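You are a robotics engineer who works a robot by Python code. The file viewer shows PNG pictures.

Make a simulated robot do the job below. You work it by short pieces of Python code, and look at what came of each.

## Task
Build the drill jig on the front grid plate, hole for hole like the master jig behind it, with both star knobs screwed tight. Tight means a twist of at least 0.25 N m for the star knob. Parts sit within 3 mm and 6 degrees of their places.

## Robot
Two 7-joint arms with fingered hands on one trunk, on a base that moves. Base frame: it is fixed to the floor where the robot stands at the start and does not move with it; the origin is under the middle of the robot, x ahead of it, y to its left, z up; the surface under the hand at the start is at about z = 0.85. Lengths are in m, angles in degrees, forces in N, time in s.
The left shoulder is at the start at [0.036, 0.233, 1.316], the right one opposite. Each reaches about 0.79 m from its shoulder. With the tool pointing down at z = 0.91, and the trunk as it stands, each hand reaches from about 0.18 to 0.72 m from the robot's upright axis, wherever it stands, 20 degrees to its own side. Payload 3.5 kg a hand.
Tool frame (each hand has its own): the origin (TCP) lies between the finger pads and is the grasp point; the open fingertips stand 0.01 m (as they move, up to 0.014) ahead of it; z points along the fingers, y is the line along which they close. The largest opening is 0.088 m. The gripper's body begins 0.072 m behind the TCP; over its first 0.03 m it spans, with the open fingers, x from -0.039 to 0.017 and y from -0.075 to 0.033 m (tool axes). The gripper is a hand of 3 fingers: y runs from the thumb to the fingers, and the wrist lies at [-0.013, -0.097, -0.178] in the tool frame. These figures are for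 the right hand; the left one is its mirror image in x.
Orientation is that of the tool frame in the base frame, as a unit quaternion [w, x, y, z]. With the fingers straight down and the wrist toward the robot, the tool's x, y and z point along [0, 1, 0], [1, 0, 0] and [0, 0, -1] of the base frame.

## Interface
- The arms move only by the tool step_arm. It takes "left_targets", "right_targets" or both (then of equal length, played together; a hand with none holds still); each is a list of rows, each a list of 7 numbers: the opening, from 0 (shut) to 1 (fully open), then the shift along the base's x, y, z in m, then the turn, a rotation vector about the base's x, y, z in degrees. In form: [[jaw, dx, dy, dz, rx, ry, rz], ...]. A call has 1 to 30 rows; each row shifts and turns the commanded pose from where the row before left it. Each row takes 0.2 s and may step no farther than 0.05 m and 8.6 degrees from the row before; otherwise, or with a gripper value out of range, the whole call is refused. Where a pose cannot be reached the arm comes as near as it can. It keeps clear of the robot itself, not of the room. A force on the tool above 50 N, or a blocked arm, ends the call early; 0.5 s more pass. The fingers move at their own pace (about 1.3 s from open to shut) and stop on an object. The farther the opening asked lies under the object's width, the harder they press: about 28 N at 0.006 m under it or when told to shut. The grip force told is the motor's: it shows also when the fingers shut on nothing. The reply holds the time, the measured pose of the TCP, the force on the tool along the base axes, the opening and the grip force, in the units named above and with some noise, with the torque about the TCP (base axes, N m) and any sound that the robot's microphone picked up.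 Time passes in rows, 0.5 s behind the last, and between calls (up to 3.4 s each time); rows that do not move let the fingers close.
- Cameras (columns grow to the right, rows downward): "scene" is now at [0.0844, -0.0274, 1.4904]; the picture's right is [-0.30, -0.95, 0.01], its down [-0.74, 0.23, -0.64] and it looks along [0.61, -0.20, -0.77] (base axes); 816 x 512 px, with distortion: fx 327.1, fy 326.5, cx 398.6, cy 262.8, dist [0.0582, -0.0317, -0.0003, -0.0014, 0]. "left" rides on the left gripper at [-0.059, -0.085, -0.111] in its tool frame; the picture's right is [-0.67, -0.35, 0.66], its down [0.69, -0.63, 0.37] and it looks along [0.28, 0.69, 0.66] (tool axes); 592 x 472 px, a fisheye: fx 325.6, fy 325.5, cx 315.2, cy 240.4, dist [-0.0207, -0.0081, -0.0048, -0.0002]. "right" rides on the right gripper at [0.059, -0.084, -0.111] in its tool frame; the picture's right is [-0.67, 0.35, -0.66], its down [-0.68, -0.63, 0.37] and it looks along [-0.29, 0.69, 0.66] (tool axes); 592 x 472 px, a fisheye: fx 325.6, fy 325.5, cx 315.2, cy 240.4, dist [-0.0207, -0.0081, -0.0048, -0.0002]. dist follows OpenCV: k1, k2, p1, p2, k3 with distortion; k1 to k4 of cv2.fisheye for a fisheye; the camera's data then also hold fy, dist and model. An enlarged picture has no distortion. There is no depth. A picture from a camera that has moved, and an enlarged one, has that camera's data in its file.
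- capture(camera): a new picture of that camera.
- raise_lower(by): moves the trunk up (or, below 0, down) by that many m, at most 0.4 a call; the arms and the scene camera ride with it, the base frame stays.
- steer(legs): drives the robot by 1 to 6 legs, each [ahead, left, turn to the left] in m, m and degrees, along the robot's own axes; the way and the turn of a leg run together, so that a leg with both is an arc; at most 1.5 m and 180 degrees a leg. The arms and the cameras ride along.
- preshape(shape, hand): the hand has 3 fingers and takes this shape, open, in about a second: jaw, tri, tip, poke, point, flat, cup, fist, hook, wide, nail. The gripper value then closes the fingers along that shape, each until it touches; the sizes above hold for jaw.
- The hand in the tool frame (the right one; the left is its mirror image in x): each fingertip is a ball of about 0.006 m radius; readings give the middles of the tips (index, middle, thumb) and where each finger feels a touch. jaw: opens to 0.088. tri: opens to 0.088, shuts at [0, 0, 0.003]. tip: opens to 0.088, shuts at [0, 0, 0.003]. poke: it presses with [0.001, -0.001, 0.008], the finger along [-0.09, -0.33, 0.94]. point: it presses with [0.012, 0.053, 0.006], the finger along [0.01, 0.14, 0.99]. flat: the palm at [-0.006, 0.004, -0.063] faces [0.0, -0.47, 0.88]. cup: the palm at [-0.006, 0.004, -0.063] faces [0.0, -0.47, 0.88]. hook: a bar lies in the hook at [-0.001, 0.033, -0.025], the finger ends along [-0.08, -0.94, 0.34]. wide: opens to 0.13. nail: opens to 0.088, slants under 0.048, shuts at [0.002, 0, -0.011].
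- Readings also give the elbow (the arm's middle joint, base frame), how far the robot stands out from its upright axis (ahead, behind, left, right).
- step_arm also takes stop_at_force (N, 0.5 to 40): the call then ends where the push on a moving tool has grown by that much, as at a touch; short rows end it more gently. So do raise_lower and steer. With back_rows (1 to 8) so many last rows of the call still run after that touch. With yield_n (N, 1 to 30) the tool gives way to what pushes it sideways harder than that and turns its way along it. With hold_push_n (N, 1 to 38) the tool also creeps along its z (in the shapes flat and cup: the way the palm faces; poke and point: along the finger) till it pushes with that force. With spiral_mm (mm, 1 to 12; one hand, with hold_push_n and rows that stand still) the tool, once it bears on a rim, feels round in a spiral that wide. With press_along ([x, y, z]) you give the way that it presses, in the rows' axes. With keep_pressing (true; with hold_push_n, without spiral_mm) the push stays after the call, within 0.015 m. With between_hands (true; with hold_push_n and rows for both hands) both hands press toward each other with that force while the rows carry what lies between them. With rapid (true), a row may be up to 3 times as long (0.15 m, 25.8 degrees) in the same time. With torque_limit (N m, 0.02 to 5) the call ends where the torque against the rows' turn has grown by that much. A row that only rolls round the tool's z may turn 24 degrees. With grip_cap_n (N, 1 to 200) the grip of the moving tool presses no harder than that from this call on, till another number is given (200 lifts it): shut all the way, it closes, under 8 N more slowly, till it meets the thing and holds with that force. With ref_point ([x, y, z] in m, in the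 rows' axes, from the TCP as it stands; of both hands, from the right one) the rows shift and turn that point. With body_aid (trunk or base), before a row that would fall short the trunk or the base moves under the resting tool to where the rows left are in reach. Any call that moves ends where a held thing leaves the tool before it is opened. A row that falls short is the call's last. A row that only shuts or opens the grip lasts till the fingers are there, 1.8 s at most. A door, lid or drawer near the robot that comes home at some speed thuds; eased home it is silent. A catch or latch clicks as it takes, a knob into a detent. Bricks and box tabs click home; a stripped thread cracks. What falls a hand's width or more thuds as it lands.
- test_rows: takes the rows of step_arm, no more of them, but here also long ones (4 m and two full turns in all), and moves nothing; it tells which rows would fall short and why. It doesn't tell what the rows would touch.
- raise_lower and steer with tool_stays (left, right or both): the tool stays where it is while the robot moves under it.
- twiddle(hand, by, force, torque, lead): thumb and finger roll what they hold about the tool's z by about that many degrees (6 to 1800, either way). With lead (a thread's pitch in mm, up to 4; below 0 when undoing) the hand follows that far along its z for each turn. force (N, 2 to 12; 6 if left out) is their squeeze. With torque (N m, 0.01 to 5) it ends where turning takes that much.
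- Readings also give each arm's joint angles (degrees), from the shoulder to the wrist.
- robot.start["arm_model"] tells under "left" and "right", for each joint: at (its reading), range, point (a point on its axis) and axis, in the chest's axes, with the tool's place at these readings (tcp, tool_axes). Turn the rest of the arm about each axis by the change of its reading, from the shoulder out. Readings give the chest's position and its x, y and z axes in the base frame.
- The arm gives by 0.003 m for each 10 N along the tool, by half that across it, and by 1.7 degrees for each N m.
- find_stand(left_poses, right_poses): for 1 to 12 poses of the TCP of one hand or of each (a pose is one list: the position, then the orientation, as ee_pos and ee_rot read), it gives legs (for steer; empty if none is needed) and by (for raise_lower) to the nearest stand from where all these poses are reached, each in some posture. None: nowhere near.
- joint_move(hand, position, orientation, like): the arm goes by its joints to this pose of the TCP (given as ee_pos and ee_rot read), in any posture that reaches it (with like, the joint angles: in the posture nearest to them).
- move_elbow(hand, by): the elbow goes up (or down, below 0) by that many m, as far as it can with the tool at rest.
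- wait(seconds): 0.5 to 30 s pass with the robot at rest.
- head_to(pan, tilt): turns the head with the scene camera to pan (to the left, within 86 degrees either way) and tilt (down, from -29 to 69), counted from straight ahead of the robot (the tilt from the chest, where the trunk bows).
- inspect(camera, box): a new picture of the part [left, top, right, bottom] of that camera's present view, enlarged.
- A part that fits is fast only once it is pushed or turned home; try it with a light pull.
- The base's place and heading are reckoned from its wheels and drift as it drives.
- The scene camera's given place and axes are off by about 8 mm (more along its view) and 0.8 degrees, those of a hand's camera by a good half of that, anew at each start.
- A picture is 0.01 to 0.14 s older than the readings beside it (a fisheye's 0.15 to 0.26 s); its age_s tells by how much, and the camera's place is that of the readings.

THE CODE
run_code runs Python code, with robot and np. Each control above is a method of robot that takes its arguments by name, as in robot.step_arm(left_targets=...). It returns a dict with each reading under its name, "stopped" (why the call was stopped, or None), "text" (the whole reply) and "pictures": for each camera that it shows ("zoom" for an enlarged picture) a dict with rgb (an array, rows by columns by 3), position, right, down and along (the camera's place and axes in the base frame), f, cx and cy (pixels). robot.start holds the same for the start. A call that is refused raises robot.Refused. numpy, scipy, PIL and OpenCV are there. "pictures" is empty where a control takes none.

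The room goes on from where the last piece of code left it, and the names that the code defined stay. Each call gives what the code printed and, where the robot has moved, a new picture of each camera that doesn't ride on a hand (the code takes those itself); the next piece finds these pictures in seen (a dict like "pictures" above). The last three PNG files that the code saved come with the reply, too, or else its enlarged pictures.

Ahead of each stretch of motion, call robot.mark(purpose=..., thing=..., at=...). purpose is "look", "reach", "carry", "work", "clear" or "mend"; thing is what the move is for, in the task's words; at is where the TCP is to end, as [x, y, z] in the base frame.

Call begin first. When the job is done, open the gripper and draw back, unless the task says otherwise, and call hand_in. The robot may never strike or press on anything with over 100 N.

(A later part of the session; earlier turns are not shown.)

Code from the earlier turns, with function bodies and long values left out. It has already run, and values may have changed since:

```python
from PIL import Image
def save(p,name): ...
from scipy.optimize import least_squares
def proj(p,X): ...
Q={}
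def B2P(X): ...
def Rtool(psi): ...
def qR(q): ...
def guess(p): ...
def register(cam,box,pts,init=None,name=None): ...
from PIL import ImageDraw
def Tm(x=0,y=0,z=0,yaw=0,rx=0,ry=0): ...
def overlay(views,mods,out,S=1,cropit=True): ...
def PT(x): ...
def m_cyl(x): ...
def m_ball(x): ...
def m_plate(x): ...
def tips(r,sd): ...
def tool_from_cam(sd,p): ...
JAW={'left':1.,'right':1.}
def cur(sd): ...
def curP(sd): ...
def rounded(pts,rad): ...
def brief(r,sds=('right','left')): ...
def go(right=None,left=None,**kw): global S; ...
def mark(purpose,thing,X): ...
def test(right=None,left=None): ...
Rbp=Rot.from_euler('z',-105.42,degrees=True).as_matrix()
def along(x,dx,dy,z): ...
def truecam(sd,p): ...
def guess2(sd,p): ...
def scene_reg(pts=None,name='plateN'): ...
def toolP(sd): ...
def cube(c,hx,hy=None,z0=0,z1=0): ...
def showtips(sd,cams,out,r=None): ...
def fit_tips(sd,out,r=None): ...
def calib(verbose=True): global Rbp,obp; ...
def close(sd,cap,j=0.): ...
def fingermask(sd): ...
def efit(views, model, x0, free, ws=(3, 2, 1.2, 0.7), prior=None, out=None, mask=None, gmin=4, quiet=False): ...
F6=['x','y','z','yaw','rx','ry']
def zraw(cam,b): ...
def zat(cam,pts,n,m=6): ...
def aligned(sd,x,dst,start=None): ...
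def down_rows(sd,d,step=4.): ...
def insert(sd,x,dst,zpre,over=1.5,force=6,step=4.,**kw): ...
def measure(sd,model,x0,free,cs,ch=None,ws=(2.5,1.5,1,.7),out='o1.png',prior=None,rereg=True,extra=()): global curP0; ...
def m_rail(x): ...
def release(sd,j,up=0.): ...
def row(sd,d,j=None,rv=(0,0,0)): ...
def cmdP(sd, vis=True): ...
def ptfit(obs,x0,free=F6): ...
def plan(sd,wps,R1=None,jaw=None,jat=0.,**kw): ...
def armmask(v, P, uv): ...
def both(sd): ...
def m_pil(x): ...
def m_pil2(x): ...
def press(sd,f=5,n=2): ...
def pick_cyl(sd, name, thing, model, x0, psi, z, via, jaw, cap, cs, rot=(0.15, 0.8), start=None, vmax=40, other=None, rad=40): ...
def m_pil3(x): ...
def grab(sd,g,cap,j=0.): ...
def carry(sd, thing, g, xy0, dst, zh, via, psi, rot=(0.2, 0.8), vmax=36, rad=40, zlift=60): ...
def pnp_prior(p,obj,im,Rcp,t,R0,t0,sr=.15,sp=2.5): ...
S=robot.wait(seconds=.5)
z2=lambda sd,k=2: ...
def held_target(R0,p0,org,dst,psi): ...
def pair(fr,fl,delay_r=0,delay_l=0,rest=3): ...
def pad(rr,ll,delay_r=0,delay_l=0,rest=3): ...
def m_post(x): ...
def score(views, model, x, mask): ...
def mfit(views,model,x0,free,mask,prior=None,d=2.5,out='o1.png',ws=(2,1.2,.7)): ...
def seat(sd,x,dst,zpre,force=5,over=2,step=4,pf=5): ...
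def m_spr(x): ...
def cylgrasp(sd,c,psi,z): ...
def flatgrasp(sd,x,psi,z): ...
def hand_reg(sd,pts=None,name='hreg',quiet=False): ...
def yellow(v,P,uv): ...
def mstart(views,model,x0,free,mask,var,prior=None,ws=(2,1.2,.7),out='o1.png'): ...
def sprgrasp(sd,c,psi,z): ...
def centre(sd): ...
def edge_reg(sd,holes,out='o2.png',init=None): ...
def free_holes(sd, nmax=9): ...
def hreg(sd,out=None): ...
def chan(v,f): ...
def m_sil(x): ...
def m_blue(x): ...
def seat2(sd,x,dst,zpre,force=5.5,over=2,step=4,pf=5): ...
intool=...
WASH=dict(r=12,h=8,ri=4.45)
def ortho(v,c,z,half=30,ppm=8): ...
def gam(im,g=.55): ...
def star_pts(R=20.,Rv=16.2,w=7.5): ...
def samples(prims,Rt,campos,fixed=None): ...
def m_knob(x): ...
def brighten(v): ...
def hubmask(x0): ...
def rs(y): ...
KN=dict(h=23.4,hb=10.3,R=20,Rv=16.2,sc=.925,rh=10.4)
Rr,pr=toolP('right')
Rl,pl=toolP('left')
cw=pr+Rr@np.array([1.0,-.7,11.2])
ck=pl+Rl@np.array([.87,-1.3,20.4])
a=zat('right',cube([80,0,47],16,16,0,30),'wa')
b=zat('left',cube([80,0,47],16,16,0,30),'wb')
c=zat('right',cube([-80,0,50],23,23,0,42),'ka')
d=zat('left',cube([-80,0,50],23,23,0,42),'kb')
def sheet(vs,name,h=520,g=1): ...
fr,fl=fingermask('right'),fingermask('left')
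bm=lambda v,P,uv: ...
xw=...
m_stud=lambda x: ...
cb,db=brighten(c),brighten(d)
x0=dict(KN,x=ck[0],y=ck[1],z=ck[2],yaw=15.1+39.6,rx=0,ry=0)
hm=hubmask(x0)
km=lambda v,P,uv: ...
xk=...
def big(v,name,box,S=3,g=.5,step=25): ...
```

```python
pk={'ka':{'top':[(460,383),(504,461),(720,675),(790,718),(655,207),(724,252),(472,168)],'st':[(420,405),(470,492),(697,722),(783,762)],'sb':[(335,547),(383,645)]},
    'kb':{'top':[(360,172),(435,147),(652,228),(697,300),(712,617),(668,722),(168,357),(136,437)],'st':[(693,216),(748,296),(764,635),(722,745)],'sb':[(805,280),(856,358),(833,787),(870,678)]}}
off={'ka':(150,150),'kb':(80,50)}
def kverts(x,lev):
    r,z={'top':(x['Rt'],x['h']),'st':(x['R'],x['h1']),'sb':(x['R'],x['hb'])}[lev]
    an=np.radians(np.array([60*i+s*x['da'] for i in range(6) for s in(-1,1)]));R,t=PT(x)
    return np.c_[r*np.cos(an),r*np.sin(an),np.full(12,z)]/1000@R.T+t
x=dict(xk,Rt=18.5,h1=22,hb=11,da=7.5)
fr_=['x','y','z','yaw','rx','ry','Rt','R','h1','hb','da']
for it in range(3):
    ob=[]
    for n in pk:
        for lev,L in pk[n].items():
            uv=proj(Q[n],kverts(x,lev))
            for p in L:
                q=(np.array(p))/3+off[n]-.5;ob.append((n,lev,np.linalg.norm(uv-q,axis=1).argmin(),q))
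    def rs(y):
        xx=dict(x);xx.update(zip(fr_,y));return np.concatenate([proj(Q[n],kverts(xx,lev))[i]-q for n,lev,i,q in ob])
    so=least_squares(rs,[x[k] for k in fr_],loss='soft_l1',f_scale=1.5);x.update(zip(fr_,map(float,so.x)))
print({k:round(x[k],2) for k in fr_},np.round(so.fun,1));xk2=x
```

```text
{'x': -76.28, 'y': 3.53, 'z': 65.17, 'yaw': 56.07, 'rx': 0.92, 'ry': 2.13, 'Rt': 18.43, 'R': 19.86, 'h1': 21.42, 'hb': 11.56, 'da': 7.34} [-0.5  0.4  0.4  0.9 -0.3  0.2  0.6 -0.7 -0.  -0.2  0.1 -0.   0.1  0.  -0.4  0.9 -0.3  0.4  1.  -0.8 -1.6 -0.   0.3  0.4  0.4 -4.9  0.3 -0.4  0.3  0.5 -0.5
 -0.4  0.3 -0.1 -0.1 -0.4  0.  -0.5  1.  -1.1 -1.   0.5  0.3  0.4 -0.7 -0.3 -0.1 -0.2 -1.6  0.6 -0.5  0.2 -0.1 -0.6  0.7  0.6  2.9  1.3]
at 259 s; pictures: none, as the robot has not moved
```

```python
KN2={k:xk2[k] for k in('h','h1','hb','R','Rt','da')}
sd='right';dst=dict(x=80,y=0,z=47.3,rx=0,ry=0)
z0w=B2P(S['right_ee_pos'])[2]*1000-(xw['z']-47.3)
R0,p0=toolP('right');R1,p1=aligned('right',xw,dict(dst,z=63.8))
rr=plan('right',[p1],R1,start=(R0,p0),N=2)+z2('right',2)+down_rows('right',63.8-47.3+1.5,3.5)
R0,p0=toolP('left');R1,p1=aligned('left',xk2,dict(x=-80,y=0,z=64.3,yaw=xk2['yaw'],rx=0,ry=0))
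print(np.round(R0[:,2],3),np.round(R1[:,2],3))
ll=plan('left',[p1],R1,start=(R0,p0),N=3)
ll=ll+z2('left',len(rr)-len(ll))
mark('carry','washer',[79.8,-.2,58.7]);r=go(rr,ll,stop_at_force=5)
print('above seat',B2P(S['right_ee_pos'])[2]*1000-z0w)
for sd in('right','left'):
    print(r[sd+'_fingertips']);centre(sd)
    p=robot.capture(camera=sd)['pictures'][sd];save(p,sd+'.png')
```

```text
[-0.005  0.    -1.   ] [ 0.032 -0.016 -0.999]
t 261.5 stopped: None
right [79.9 -0.2 59.2] psi 44.9 F [ 0.8 -1.4 -0.1] T [-0.02 -0.01 -0.03] open 0.0143 grip 6.5 q [46.8, 48.7, -64.7, 117.7, 57.6, -65.6, 53.7]
left [-80.2  -0.2  85.2] psi -5.2 F [-0.8  0.2 -0.7] T [ 0.02  0.01 -0.01] open 0.0323 grip 7.0 q [52.6, 45.3, -69.5, 124.9, 56.9, -101.2, 115.0]
  | left_touch: [[-0.004, 0.0189, 0.0031], [0.0066, 0.0173, 0.0038], [-0.0006, -0.0197, 0.002]]
  | right_touch: [[0.0035, 0.0096, 0.0027], [-0.0075, 0.009, 0.0034], [0.0011, -0.0117, 0.0029]]
  | left joints allow a turn about the tool's z of: [310.0, -30.0]
  | right joints allow a turn about the tool's z of: [90.0, -270.0]
above seat 0.038787243747577804
[[0.0047, 0.0139, 0.0031], [-0.01, 0.0105, 0.0029], [-0.0004, -0.0164, 0.0025]]
centre by touch [-1.4586 -0.6265] r 11.365235738317814
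[[-0.0052, 0.0217, 0.0032], [0.0095, 0.0205, 0.005], [-0.001, -0.0239, 0.0022]]
centre by touch [-1.4816 -0.3279] r 19.39213815703955
at 262 s; pictures: scene, right.png, left.png
```

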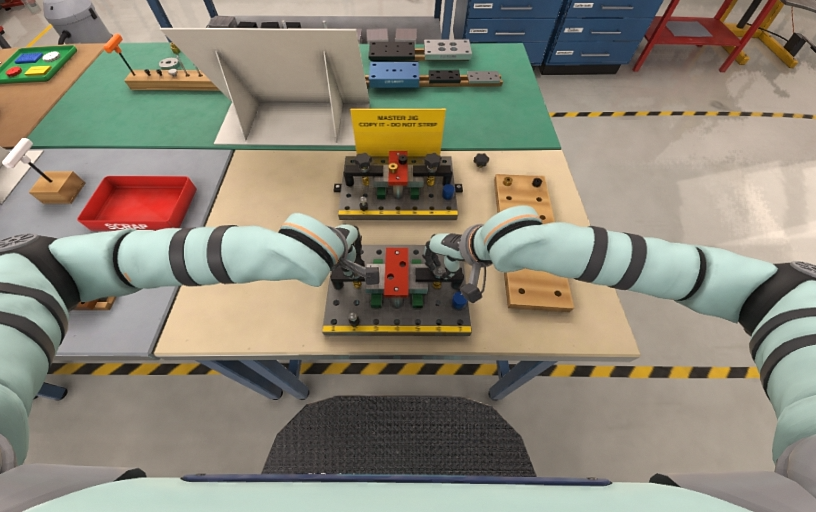

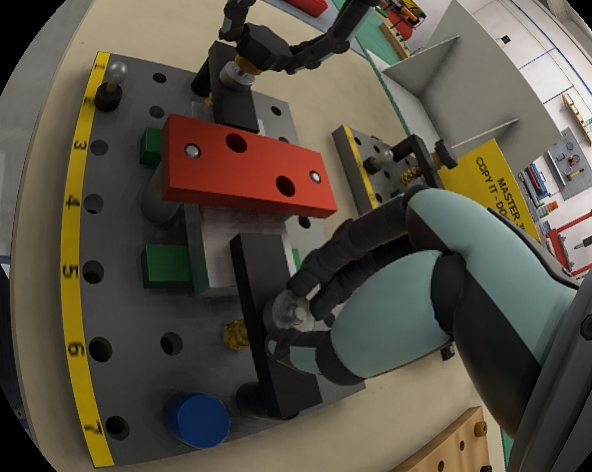

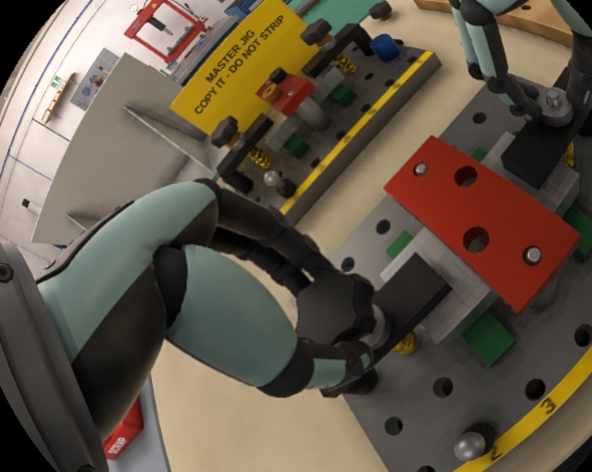

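```python
_samples2=samples
def samples(prims,Rt,campos,fixed=None):
    o=[p for p in prims if p[0]!='poly'];R,t=Rt;c=R.T@(np.array(campos)-t)*1000;out=[_samples2(o,Rt,campos)] if o else []
    for _,z,r1,r2,mode in [p for p in prims if p[0]=='poly']:
        an=np.radians(7.5+15*np.arange(24));r=np.tile([r1,r2,r2,r1],6);V=np.c_[r*np.cos(an),r*np.sin(an)];W=np.roll(V,-1,0)
        P=np.vstack([V+(W-V)*s for s in(.3,.7)]);D=np.vstack([(W-V)/np.linalg.norm(W-V,axis=1)[:,None]]*2)
        n=np.c_[D[:,1],-D[:,0]];d=c[:2]-P;d/=np.linalg.norm(d,axis=1)[:,None];f=(n*d).sum(1);side=(P/np.linalg.norm(P,axis=1)[:,None]*d).sum(1)
        vis={'all':np.ones(len(P),bool),'far':(f<-.15)&(side<0),'near':(f>.15)&(side>0.1)}[mode]
        out.append((np.c_[P,np.full(len(P),z)]/1000@R.T+t,np.c_[D,np.zeros(len(D))]@R.T,vis))
    return tuple(np.concatenate([x[i] for x in out]) for i in range(3))
def m_knob2(x): return [('poly',x['h'],x['Rt'],x['Rvt'],'all'),('poly',x['hb'],x['R'],x['Rv'],'near'),('circ',0,0,0.3,x['rh'],'near'),('side',0,0,0,5,x['rh'])],PT(x)
# shape from the first pair of views (pose known from the corners)
xs_=efit([cb,db],m_knob2,dict(xk2,Rvt=15.3,Rv=16.6),['Rvt','Rv','rh','Rt','hb'],ws=(1.2,.8,.5),mask=km,out='o1.png')
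xs2=efit([cb,db],m_knob2,xs_,F6,ws=(.8,.5),mask=km)
KN2={k:xs_[k] for k in('h','h1','hb','R','Rt','da','Rvt','Rv','rh')}
hreg('right');hreg('left')
def knobfit(x0,cams=('right','left'),var=None,out='o3.png',free=F6):
    vs=[brighten(zat(cm,cube([x0['x'],x0['y'],x0['z']-9],22,22,0,34),'k'+cm)) for cm in cams]
    fr,fl=fingermask('right'),fingermask('left');hm=hubmask(x0);km=lambda v,P,uv:fr(v,P,uv)&fl(v,P,uv)&hm(v,P,uv)
    return mstart(vs,m_knob2,x0,free,km,var or dict(x=(-1,0,1),y=(-1,0,1)),prior=dict(rx=2,ry=2),ws=(1.5,.9,.5),out=out)
xk3=knobfit(dict(KN2,x=-80,y=0,z=64.5,yaw=56,rx=0,ry=0))
intool('left',xk3);print(toolP('left'))
```

```text
{'Rvt': 15.4, 'Rv': 16.2, 'rh': 11.46, 'Rt': 18.45, 'hb': 10.34} inl [(69, 76), (27, 45)]
{'x': -76.32, 'y': 4.15, 'z': 64.98, 'yaw': 55.5, 'rx': 1.58, 'ry': 1.34} inl [(62, 75), (37, 47)]
right {'x': 0.93, 'y': 0.5, 'z': -0.78, 'yaw': 0.01, 'rx': -0.07, 'ry': -0.03} inl [(34, 36), (35, 35), (36, 36), (36, 36), (36, 36), (36, 36), (36, 36), (13, 17), (36, 36)]
left {'x': -0.43, 'y': 1.61, 'z': 0.07, 'yaw': 0.0, 'rx': -0.16, 'ry': -0.17} inl [(33, 35), (36, 36), (36, 36), (36, 36), (36, 36), (36, 36), (7, 11), (36, 36), (36, 36)]
2929 {'x': -78.27, 'y': 0.02, 'z': 64.44, 'yaw': 57.79, 'rx': -1.55, 'ry': -2.59}
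2916 {'x': -78.19, 'y': 0.06, 'z': 64.51, 'yaw': 57.56, 'rx': -1.33, 'ry': -2.58}
2906 {'x': -78.18, 'y': 0.2, 'z': 64.48, 'yaw': 57.6, 'rx': -1.38, 'ry': -2.57}
2905 {'x': -78.21, 'y': 0.14, 'z': 64.48, 'yaw': 57.67, 'rx': -1.43, 'ry': -2.55}
left part in tool [ 0.1426  1.7124 19.9274]
(array([[-0.9952,  0.0923,  0.033 ],
       [ 0.092 ,  0.9957, -0.0107],
       [-0.0339, -0.0076, -0.9994]]), array([-78.9394,  -1.482 ,  84.3776]))
at 262 s; pictures: o1.png, o3.png
```

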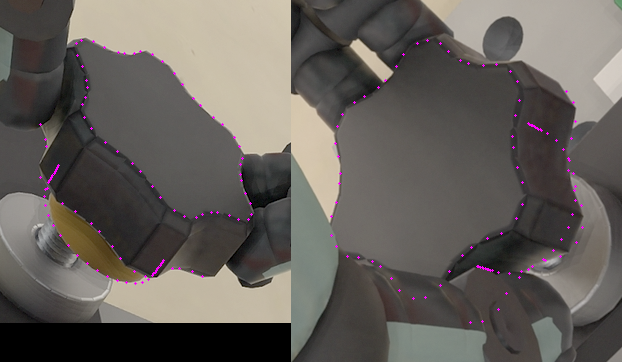

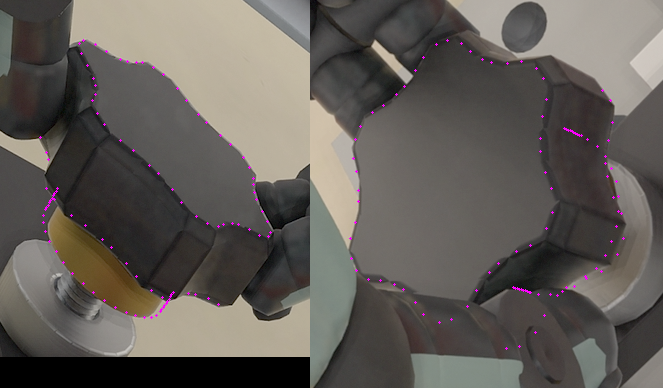

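```python
big(Q['kright'],'a.png',(150,150,480,490),3,.55);big(Q['kleft'],'b.png',(110,60,440,390),3,.5)
```

```text
at 262 s; pictures: a.png, b.png
```

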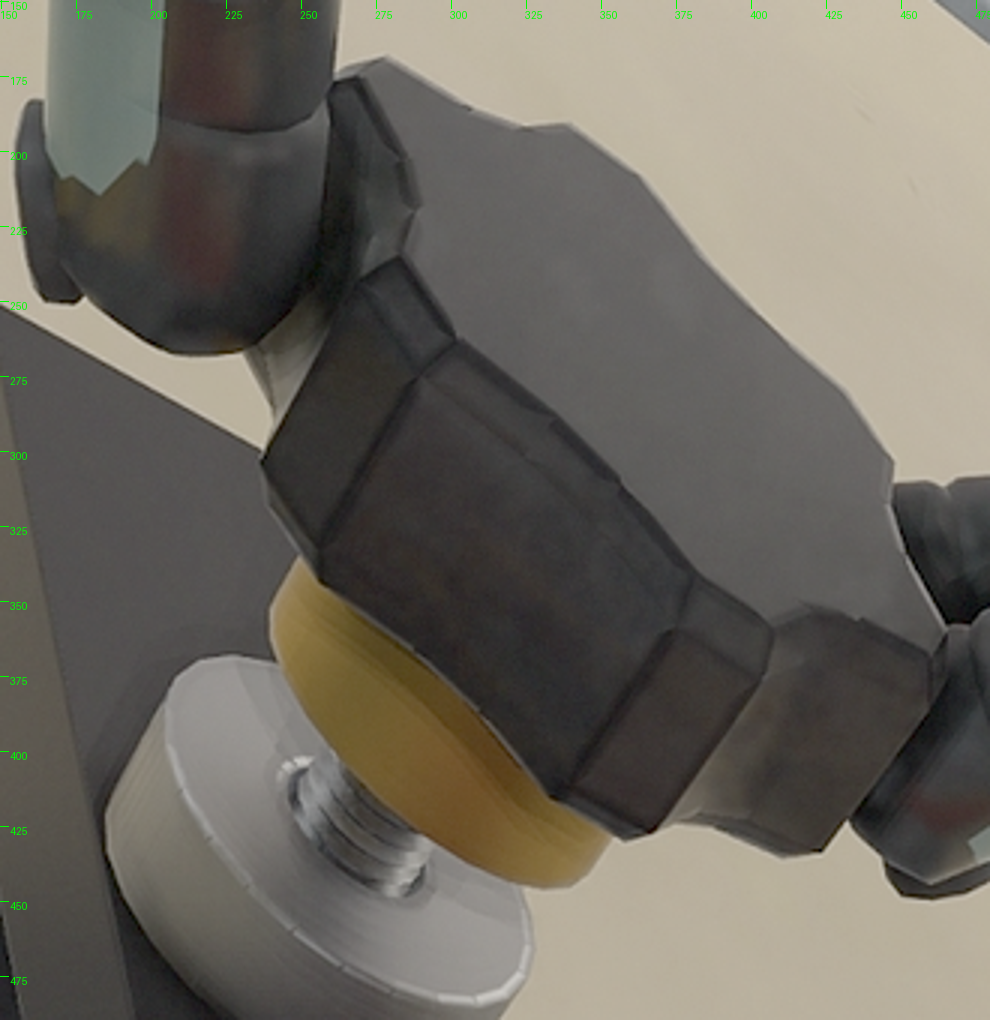

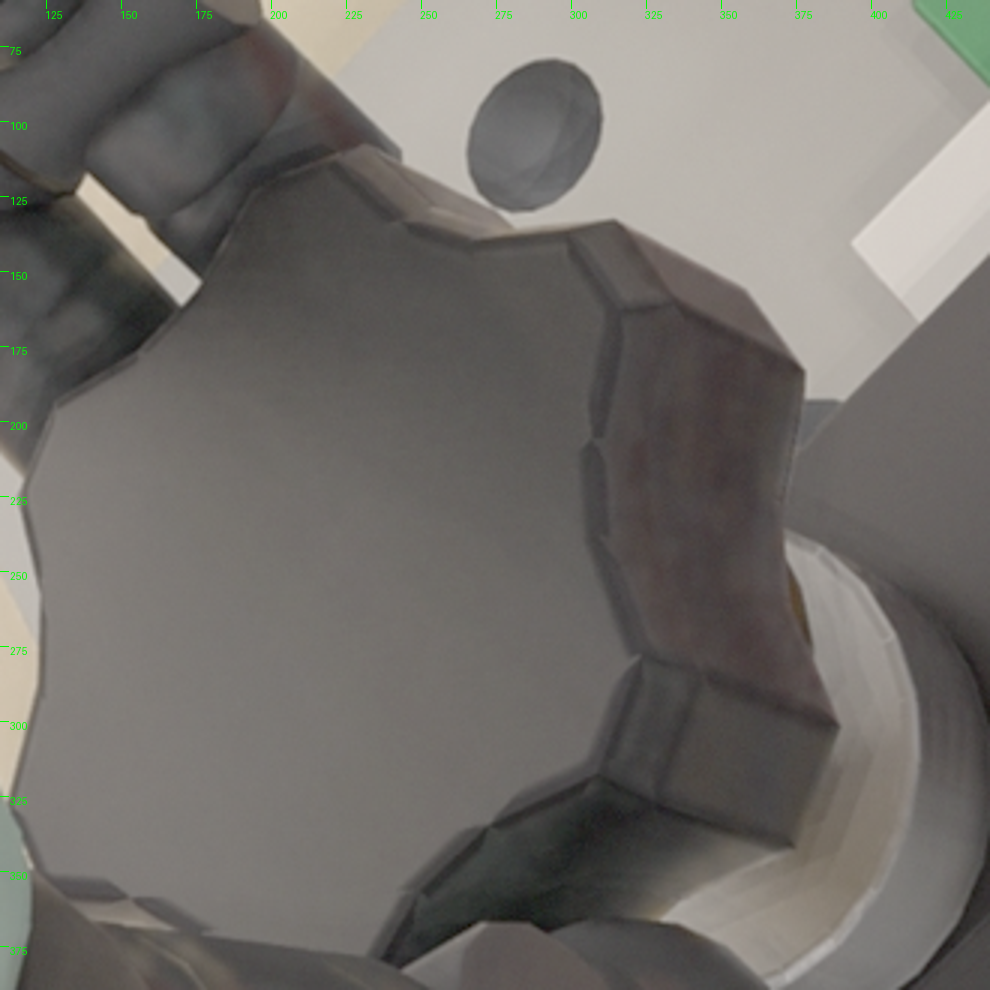

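```python
Q['k2r'],Q['k2l']=Q['kright'],Q['kleft']
pk2={'k2r':{'top':[(400,256),(457,336),(695,574),(772,632),(570,123),(638,174),(386,56),(843,386),(894,462)],'st':[(359,283),(421,374),(672,628),(763,676)],'sb':[(261,461),(319,556),(568,795),(655,828),(822,850)],'bb':[(270,505),(322,584),(553,798),(624,840),(783,857)]},
     'k2l':{'top':[(250,188),(332,163),(568,233),(618,312),(641,657),(597,775),(55,405),(21,495)],'st':[(614,220),(673,303),(703,674),(657,800)],'sb':[(748,288),(805,371),(839,724),(794,847)]}}
off.update(k2r=(150,150),k2l=(110,60))
hub={'k2r':[(270,620),(274,660),(290,697),(330,748),(380,797),(440,845),(490,875),(530,886),(570,884),(592,868)]}
def kverts(x,lev):
    r,z={'top':(x['Rt'],x['h']),'st':(x['R'],x['h1']),'sb':(x['R'],x['hb']),'bb':(x['Rt'],x['hb0'])}[lev]
    an=np.radians(np.array([60*i+s*x['da'] for i in range(6) for s in(-1,1)]));R,t=PT(x)
    return np.c_[r*np.cos(an),r*np.sin(an),np.full(12,z)]/1000@R.T+t
def cornerfit(pk,hub,x,fr_):
    x=dict(x)
    for it in range(3):
        ob=[]
        for n in pk:
            for lev,L in pk[n].items():
                uv=proj(Q[n],kverts(x,lev))
                for p in L:
                    q=(np.array(p))/3+off[n]-.5;ob.append((n,lev,np.linalg.norm(uv-q,axis=1).argmin(),q))
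        def rs(y):
            xx=dict(x);xx.update(zip(fr_,y));r=[proj(Q[n],kverts(xx,lev))[i]-q for n,lev,i,q in ob]
            R,t=PT(xx);an=np.linspace(0,2*np.pi,1500)
            for n,L in hub.items():
                uv=proj(Q[n],np.c_[xx['rh']*np.cos(an),xx['rh']*np.sin(an),0*an+xx['hz']]/1000@R.T+t);cc=uv.mean(0)
                for p in L:
                    q=np.array(p)/3+off[n]-.5;i=np.linalg.norm(uv-q,axis=1).argmin();tg=uv[(i+1)%1499]-uv[i-1 if i else 1498];tg/=np.linalg.norm(tg);r.append([(q-uv[i])@[-tg[1],tg[0]]])
            return np.concatenate(r)
        so=least_squares(rs,[x[k] for k in fr_],loss='soft_l1',f_scale=1.);x.update(zip(fr_,map(float,so.x)))
    print({k:round(x[k],2) for k in fr_},'rms %.2f max %.1f'%(np.sqrt((so.fun**2).mean()),np.abs(so.fun).max()));return x
x=dict(xk2,x=-79,y=0,z=64.4,yaw=56,rx=0,ry=0,hb0=9.5,rh=10.4,hz=0)
xk4=cornerfit(pk2,hub,x,F6+['Rt','R','h1','hb','hb0','da','rh','hz'])
xk4b=cornerfit({'k2r':pk2['k2r']},hub,xk4,F6);xk4c=cornerfit({'k2l':pk2['k2l']},{},xk4,F6)
xk4d=cornerfit(pk,{},dict(xk4,**{k:xk2[k] for k in F6}),F6)
m_stud=lambda x:([('side',0,0,0,x['h'],x['r'])],PT(x))
efit([Q['k2r']],m_cyl,dict(WASH,x=-80,y=0,z=47.4),['x','y'],ws=(1.5,.8,.5),mask=lambda v,P,uv:uv[:,1]>365,out='o1.png')
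efit([Q['k2r']],m_stud,dict(x=-80,y=0,z=56,h=3,r=4),['y','r'],ws=(1,.5),out='o2.png')
```

```text
{'x': -78.03, 'y': 0.05, 'z': 64.63, 'yaw': 57.82, 'rx': -1.06, 'ry': -2.29, 'Rt': 18.44, 'R': 19.92, 'h1': 21.42, 'hb': 11.41, 'hb0': 9.45, 'da': 7.4, 'rh': 10.41, 'hz': -0.59} rms 0.86 max 3.5
{'x': -77.99, 'y': -0.01, 'z': 64.64, 'yaw': 57.99, 'rx': -1.21, 'ry': -2.34} rms 0.93 max 3.4
{'x': -78.02, 'y': 0.25, 'z': 64.5, 'yaw': 57.65, 'rx': -0.77, 'ry': -2.4} rms 0.61 max 1.6
{'x': -76.31, 'y': 3.57, 'z': 65.16, 'yaw': 56.06, 'rx': 0.92, 'ry': 2.12} rms 0.97 max 4.2
{'x': -79.39, 'y': -0.24} inl [(78, 84)]
{'y': 0.04, 'r': 3.86} inl [(17, 18)]
at 262 s; pictures: o1.png, o2.png
```

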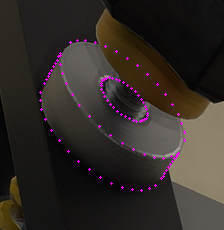

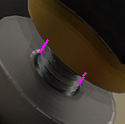

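```python
KN2=dict(h=24.0,h1=22.0,hb=12.0,hb0=10.0,R=19.95,Rt=18.45,da=7.45,Rvt=15.4,Rv=16.65,rh=10.41,hz=0)
def m_knob2(x): return [('poly',x['h'],x['Rt'],x['Rvt'],'all'),('circ',0,0,0,x['rh'],'near')],PT(x)
R0,p0=toolP('left');R1=Rtool(-5.2);kin=np.array([.3,1.75,20.5]);p1=np.array([-80,0,63.6])-R1@kin
ll=plan('left',[p1],R1,start=(R0,p0),N=2)+z2('left',1)
rr=[row('right',[0,0,0],0.42)]*3
mark('carry','star knob',p1);r=go(rr,ll)
za=B2P(S['left_ee_pos'])[2]*1000
r=press('left',3.5,3);print('sank',za-B2P(S['left_ee_pos'])[2]*1000)
hreg('right');hreg('left');print(toolP('left'))
xk5=knobfit(dict(KN2,x=-80,y=0,z=61.5,yaw=57,rx=0,ry=0),var=dict(x=(-1,1),y=(-1,1),z=(-1,1)))
sheet([Q['kright'],Q['kleft']],'a.png',h=592,g=.6)
```

```text
t 262.6 stopped: None
right [80.  -0.1 58.7] psi 44.9 F [0.3 0.8 0.2] T [ 0.04  0.02 -0.02] open 0.0287 grip 0.1 q [46.7, 48.7, -64.7, 117.6, 57.6, -65.6, 53.6]
left [-81.8  -0.9  86. ] psi -5.2 F [-0.8 -0.1 -1.6] T [-0.02  0.03 -0.03] open 0.0323 grip 6.7 q [53.2, 44.6, -70.1, 125.1, 57.8, -104.2, 116.1]
  | left_touch: [[-0.0042, 0.0193, 0.0037], [0.0075, 0.0175, 0.0042], [-0.0013, -0.0206, 0.002]]
  | left joints allow a turn about the tool's z of: [310.0, -30.0]
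  | right joints allow a turn about the tool's z of: [90.0, -270.0]
t 263.7 stopped: None
left [-81.9  -0.5  82.2] psi -5.2 F [ 1.  -0.5  0.2] T [0.03 0.01 0.01] open 0.0317 grip 6.8 q [52.8, 44.5, -70.3, 124.7, 57.1, -103.6, 115.7]
  | left_mean force: [-0.14, -0.57, -0.48]
  | left_touch: [[-0.0045, 0.0181, 0.0032], [0.0082, 0.0172, 0.004], [-0.0002, -0.0197, 0.0029]]
  | right_mean force: [-0.21, 0.08, -0.03]
  | left joints allow a turn about the tool's z of: [310.0, -30.0]
sank 3.8000000000000256
right {'x': 1.18, 'y': 0.72, 'z': 1.04, 'yaw': 0.01, 'rx': -0.12, 'ry': 0.04} inl [(34, 36), (36, 36), (36, 36), (36, 36), (36, 36), (36, 36), (29, 30), (36, 36), (8, 14)]
left {'x': -1.18, 'y': 0.97, 'z': -0.93, 'yaw': 0.03, 'rx': -0.06, 'ry': -0.04} inl [(34, 35), (36, 36), (36, 36), (36, 36), (36, 36), (36, 36), (23, 24), (36, 36), (36, 36)]
(array([[-0.9958,  0.0918,  0.0016],
       [ 0.0918,  0.9958, -0.0034],
       [-0.0019, -0.0032, -1.    ]]), array([-80.0385,  -1.8376,  82.19  ]))
2247 {'x': -79.71, 'y': -0.3, 'z': 61.96, 'yaw': 56.11, 'rx': -0.12, 'ry': -0.77}
2226 {'x': -79.62, 'y': -0.34, 'z': 62.02, 'yaw': 55.92, 'rx': -0.02, 'ry': -0.76}
2164 {'x': -80.39, 'y': 0.07, 'z': 61.62, 'yaw': 56.0, 'rx': -0.22, 'ry': -0.78}
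2152 {'x': -80.33, 'y': 0.05, 'z': 61.65, 'yaw': 56.05, 'rx': -0.08, 'ry': -0.83}
at 264 s; pictures: scene, o3.png, a.png
```

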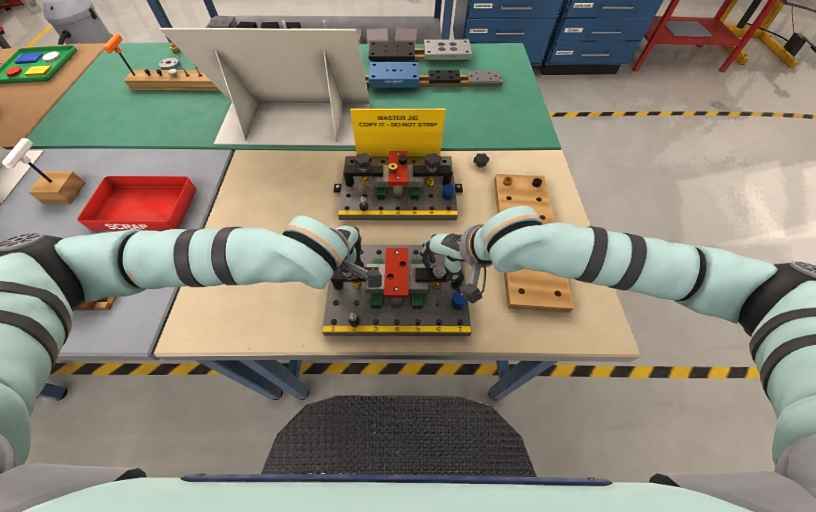

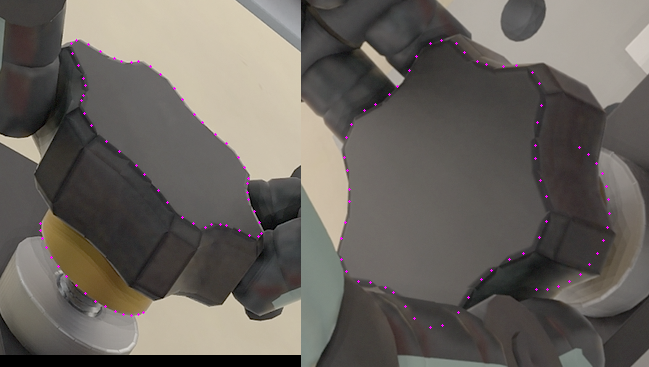

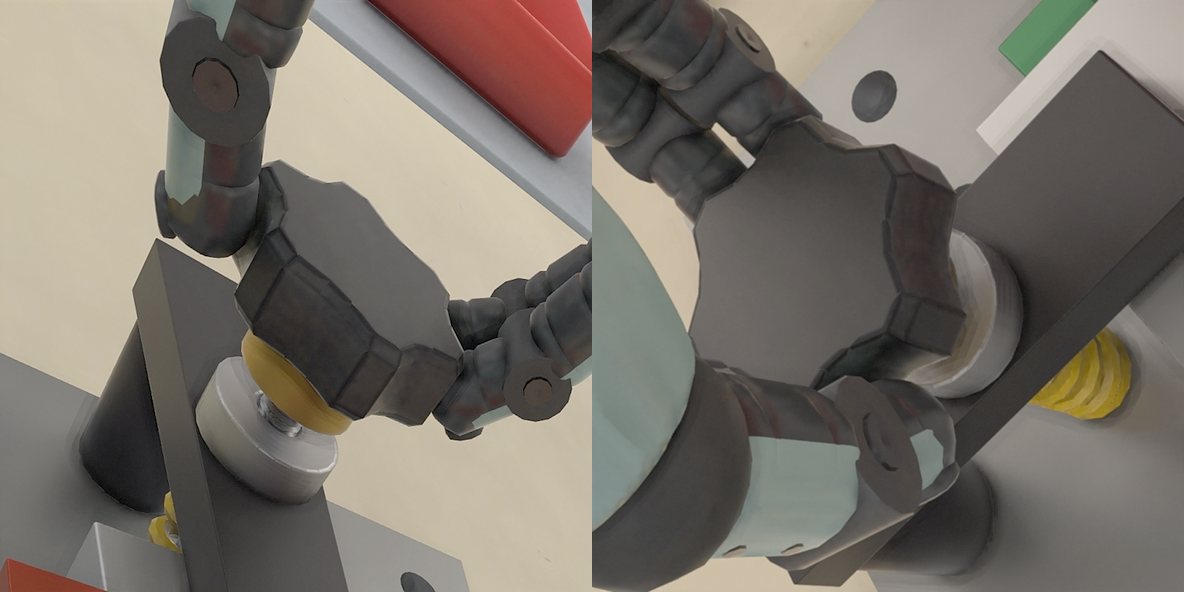

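```python
za=B2P(S['left_ee_pos'])[2]*1000
mark('work','star knob',[-80,-1.8,79])
r=press('left',4,5);print('sank',za-B2P(S['left_ee_pos'])[2]*1000)
hreg('right');hreg('left');print(toolP('left'))
xk5=knobfit(dict(KN2,x=-80,y=0,z=toolP('left')[1][2]-20.4,yaw=57,rx=0,ry=0),var=dict(x=(-1,1),y=(-1,1),z=(-1,1)))
sheet([Q['kright'],Q['kleft']],'a.png',h=592,g=.6)
```

```text
t 264.8 stopped: None
left [-80.9   0.4  80.5] psi -5.3 F [ 2.  -0.6  5.4] T [0.01 0.04 0.01] open 0.0326 grip 7.2 q [52.5, 44.4, -70.5, 124.3, 56.3, -103.1, 115.4]
  | left_mean force: [-0.74, -0.84, 1.9]
  | left_touch: [[-0.0037, 0.018, 0.0029], [0.0079, 0.0174, 0.0034], [-0.0009, -0.0213, 0.0013]]
  | right_mean force: [-0.1, -0.18, -0.02]
  | left joints allow a turn about the tool's z of: [310.0, -30.0]
sank 1.6999999999999176
right {'x': -0.96, 'y': 0.03, 'z': 0.88, 'yaw': -0.08, 'rx': -0.07, 'ry': -0.05} inl [(34, 36), (36, 36), (36, 36), (36, 36), (36, 36), (36, 36), (29, 29), (36, 36), (12, 15)]
left {'x': 0.17, 'y': 0.38, 'z': -0.59, 'yaw': 0.07, 'rx': -0.14, 'ry': -0.23} inl [(35, 35), (36, 36), (36, 36), (36, 36), (36, 36), (36, 36), (21, 24), (36, 36), (36, 36)]
(array([[-0.9957,  0.0928,  0.0013],
       [ 0.0928,  0.9957, -0.0003],
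       [-0.0013, -0.0002, -1.    ]]), array([-80.1609,  -1.6849,  79.5144]))
2216 {'x': -80.09, 'y': 0.14, 'z': 59.84, 'yaw': 56.64, 'rx': 0.01, 'ry': -0.61}
2207 {'x': -80.09, 'y': 0.13, 'z': 59.84, 'yaw': 56.59, 'rx': -0.0, 'ry': -0.59}
2207 {'x': -80.09, 'y': 0.13, 'z': 59.84, 'yaw': 56.62, 'rx': -0.04, 'ry': -0.58}
2206 {'x': -80.08, 'y': 0.14, 'z': 59.84, 'yaw': 56.56, 'rx': 0.0, 'ry': -0.6}
at 265 s; pictures: scene, o3.png, a.png
```

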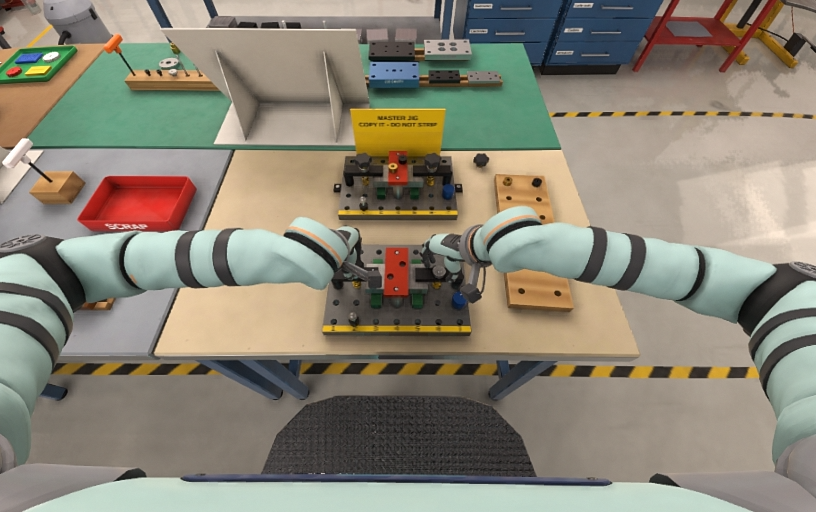

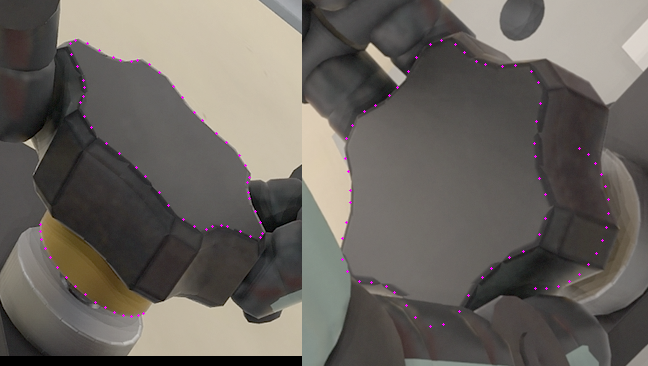

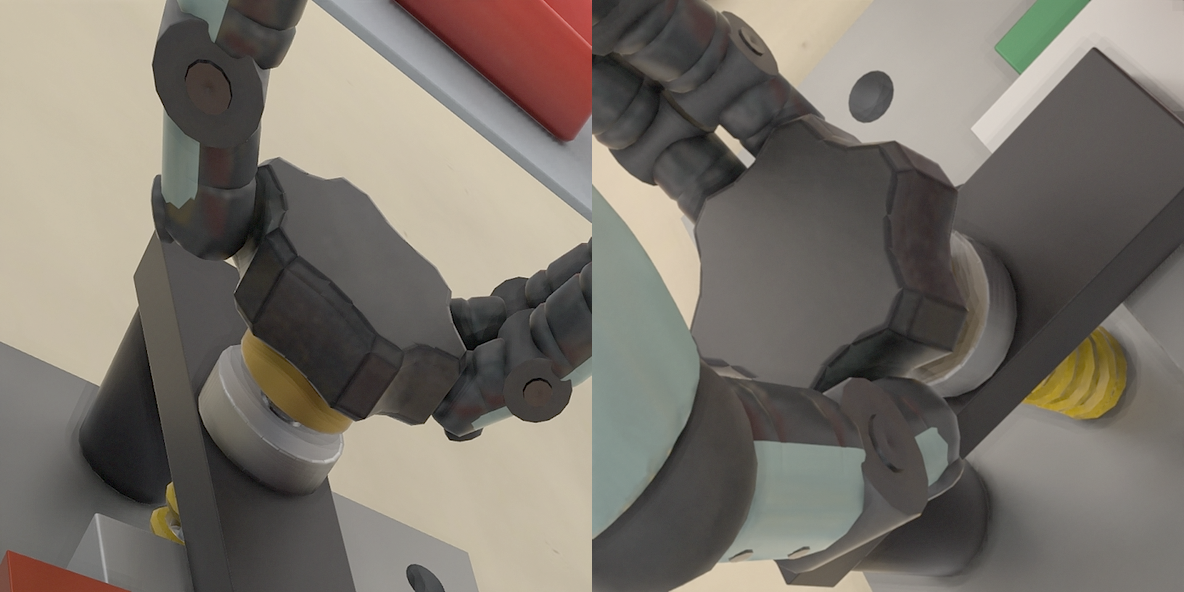

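```python
R0,p0=toolP('left');ref=[float(v) for v in Rbp@(np.array([-80,0,p0[2]])-p0)/1000]
st=[4,7]+[8.3]*16+[7,4];ll=[row('left',[0,0,0],None,[0,0,-a]) for a in st]+z2('left',2);print(sum(st))
if test(None,ll):
    mark('work','star knob',[-80,1.5,79])
    r=go(None,ll,hold_push_n=4,ref_point=ref,torque_limit=0.3)
    hreg('right');hreg('left');print(toolP('left'))
    ps=np.degrees(np.arctan2(-toolP('left')[0][0,1],toolP('left')[0][1,1]))
    xk6=knobfit(dict(KN2,x=-80,y=0,z=59.5,yaw=56.6+ps+5.3,rx=0,ry=0),var=dict(yaw=(-8,0,8),z=(-1,1)))
    sheet([Q['kright'],Q['kleft']],'a.png',h=592,g=.6)
```

```text
154.8
t 269.4 stopped: None
left [-80.8   0.5  78.5] psi -159.5 F [ 5.8 -5.7  5.2] T [-0.05 -0.04  0.03] open 0.0337 grip 7.1 q [71.2, 35.4, -77.7, 77.9, 147.7, -104.4, -75.1]
  | left_mean force: [-6.54, -3.54, 3.12]
  | left_touch: [[-0.0049, 0.021, 0.0039], [0.0077, 0.0196, 0.0032], [-0.001, -0.0179, 0.0027]]
  | right_mean force: [-0.29, -0.02, -0.05]
  | left joints allow a turn about the tool's z of: [160.0, -190.0]
right {'x': -0.86, 'y': 0.6, 'z': -0.44, 'yaw': 0.08, 'rx': -0.06, 'ry': -0.03} inl [(34, 36), (36, 36), (36, 36), (36, 36), (36, 36), (36, 36), (29, 31), (36, 36), (10, 14)]
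left {'x': 1.54, 'y': -2.66, 'z': 0.69, 'yaw': -0.0, 'rx': 0.05, 'ry': 0.17} inl [(36, 36), (36, 36), (36, 36), (36, 36), (36, 36)]
(array([[ 0.9367,  0.3502,  0.0021],
       [ 0.3502, -0.9367,  0.0015],
       [ 0.0025, -0.0007, -1.    ]]), array([-81.0841,   3.8255,  78.1161]))
1341 {'x': -79.98, 'y': -0.2, 'z': 59.45, 'yaw': -94.17, 'rx': -0.47, 'ry': -0.39}
1338 {'x': -79.97, 'y': -0.21, 'z': 59.45, 'yaw': -94.15, 'rx': -0.5, 'ry': -0.39}
1332 {'x': -79.96, 'y': -0.22, 'z': 59.45, 'yaw': -94.15, 'rx': -0.54, 'ry': -0.38}
1331 {'x': -79.96, 'y': -0.22, 'z': 59.46, 'yaw': -94.14, 'rx': -0.54, 'ry': -0.37}
at 269 s; pictures: scene, o3.png, a.png
```

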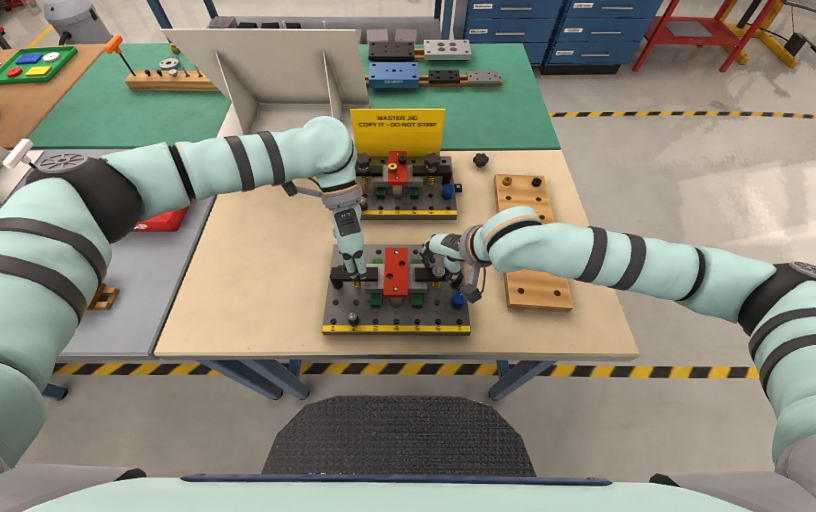

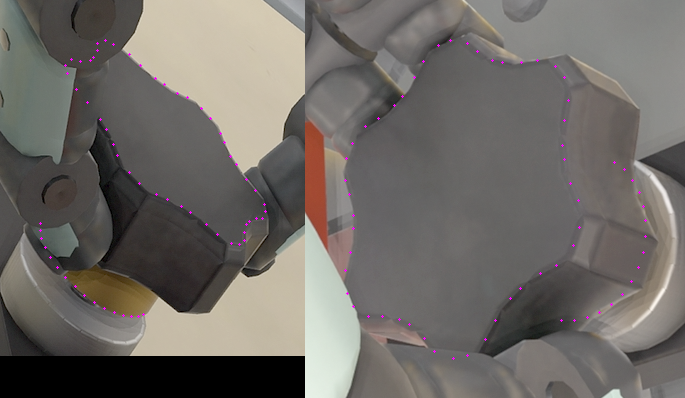

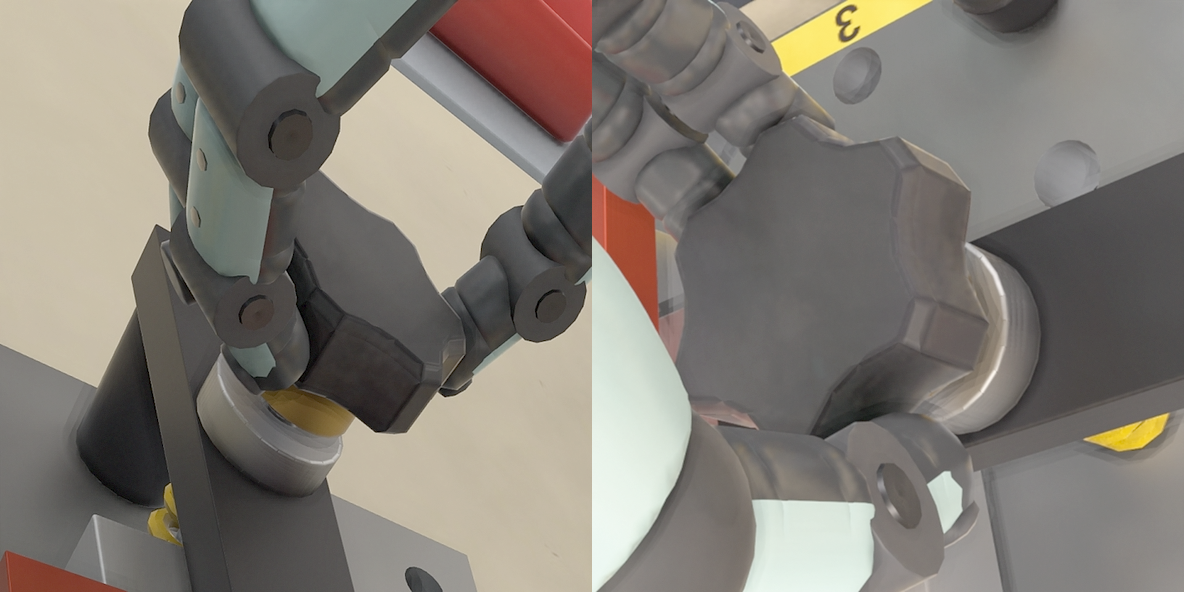

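```python
def upd(r,sds=('left',)):
    global S
    S=r;brief(r,sds);return r
mark('work','star knob',[-80.6,2.3,79.5])
r=upd(robot.preshape(shape='tip',hand='left'));JAW['left']=1.0
print(r['left_fingertips'])
hreg('left');R0,p0=toolP('left');print(R0,p0,R0.T@(np.array([-80,0,59.45])-p0))
save(robot.capture(camera='left')['pictures']['left'],'left.png');save(robot.capture(camera='right')['pictures']['right'],'right.png')
```

```text
t 270.3 stopped: None
left [-72.9   0.1  69.6] psi -159.6 F [ 21.4  -9.4 -21.8] T [0.17 0.33 0.04] open 0.0846 grip 0.2 q [70.6, 34.6, -78.1, 77.8, 146.3, -103.4, -75.3]
  | left_touch: [-, [0.0075, 0.009, -0.0029], -]
[[-0.0013, 0.0474, 0.0032], [0.0107, 0.0128, -0.0078], [0.0003, -0.0478, 0.002]]
left {'x': -1.44, 'y': 0.04, 'z': 0.29, 'yaw': -0.87, 'rx': -0.0, 'ry': 0.07} inl [(0, 4), (2, 2), (3, 4), (10, 16), (19, 26), (15, 25)]
[[ 0.9312  0.3644 -0.0111]
 [ 0.3645 -0.9312  0.0066]
 [-0.008  -0.0102 -0.9999]] [-73.1231   5.208   71.4349] [-8.2065  2.4658 12.026 ]
at 271 s; pictures: scene, left.png, right.png
```

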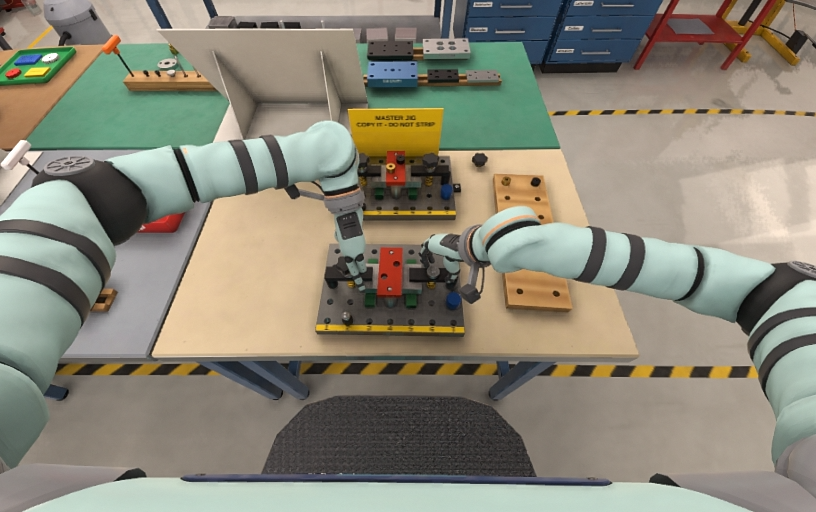

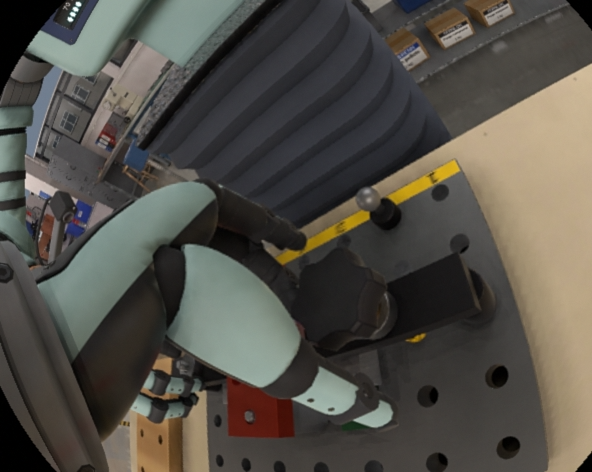

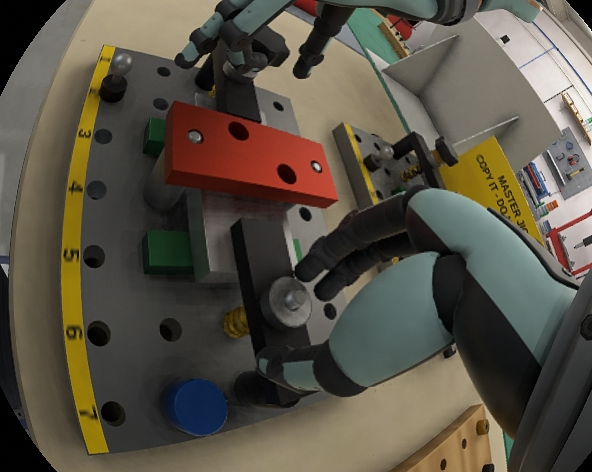

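```python
print(S['text'])
z1=robot.inspect(camera='right',box=[160,0,330,130])['pictures']['zoom'];z2_=robot.inspect(camera='scene',box=[300,220,480,345])['pictures']['zoom'];z3=robot.inspect(camera='left',box=[240,200,440,400])['pictures']['zoom']
sheet([z1],'a.png',h=600,g=.6);sheet([z2_],'b.png',h=640,g=.7);sheet([z3],'c.png',h=600,g=.55)
```

```text
clock: 270.3
left_ee_pos: [0.5425, -0.0778, 0.9382]
left_ee_rot: [-0.003, 0.737, -0.676, -0.001]
left_ft_force: [-14.8, -18.1, -21.8]
left_ft_torque: [0.27, -0.25, 0.04]
left_opening: 0.0846
left_finger_force: 0.2
left_shape: tip
left_fingertips: [[-0.0013, 0.0474, 0.0032], [0.0107, 0.0128, -0.0078], [0.0003, -0.0478, 0.002]]
left_touch: [-, [0.0075, 0.009, -0.0029], -]
left_joint angles: [70.6, 34.6, -78.1, 77.8, 146.3, -103.4, -75.3]
left_elbow: [0.5296, 0.1784, 1.1949]
right_ee_pos: [0.5021, -0.2277, 0.926]
right_ee_rot: [-0.006, 0.504, 0.864, 0.006]
right_ft_force: [0.1, 0.5, 0.7]
right_ft_torque: [0.04, 0.04, 0.01]
right_opening: 0.0337
right_finger_force: 0.0
right_shape: jaw
right_fingertips: [[0.0043, 0.0253, 0.0039], [-0.0105, 0.0248, 0.004], [0.0001, -0.0249, 0.0026]]
right_joint angles: [46.9, 48.4, -64.7, 117.6, 57.6, -65.9, 53.9]
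right_elbow: [0.2517, -0.5146, 1.131]
trunk travel left (down, up): [-0.338, 0.116]
robot x, y, heading: [0.138, -0.0435, -15.1]
stands out: [0.546, 0.239, 0.386, 0.489]
chest position: [0.1204, -0.0486, 1.2618]
chest axes: [[0.9623, -0.2689, -0.0408], [0.2693, 0.963, 0.0052], [0.0379, -0.016, 0.9992]]
head pan, tilt: [0.0, 56.0]
at 271 s; pictures: a.png, b.png, c.png
```

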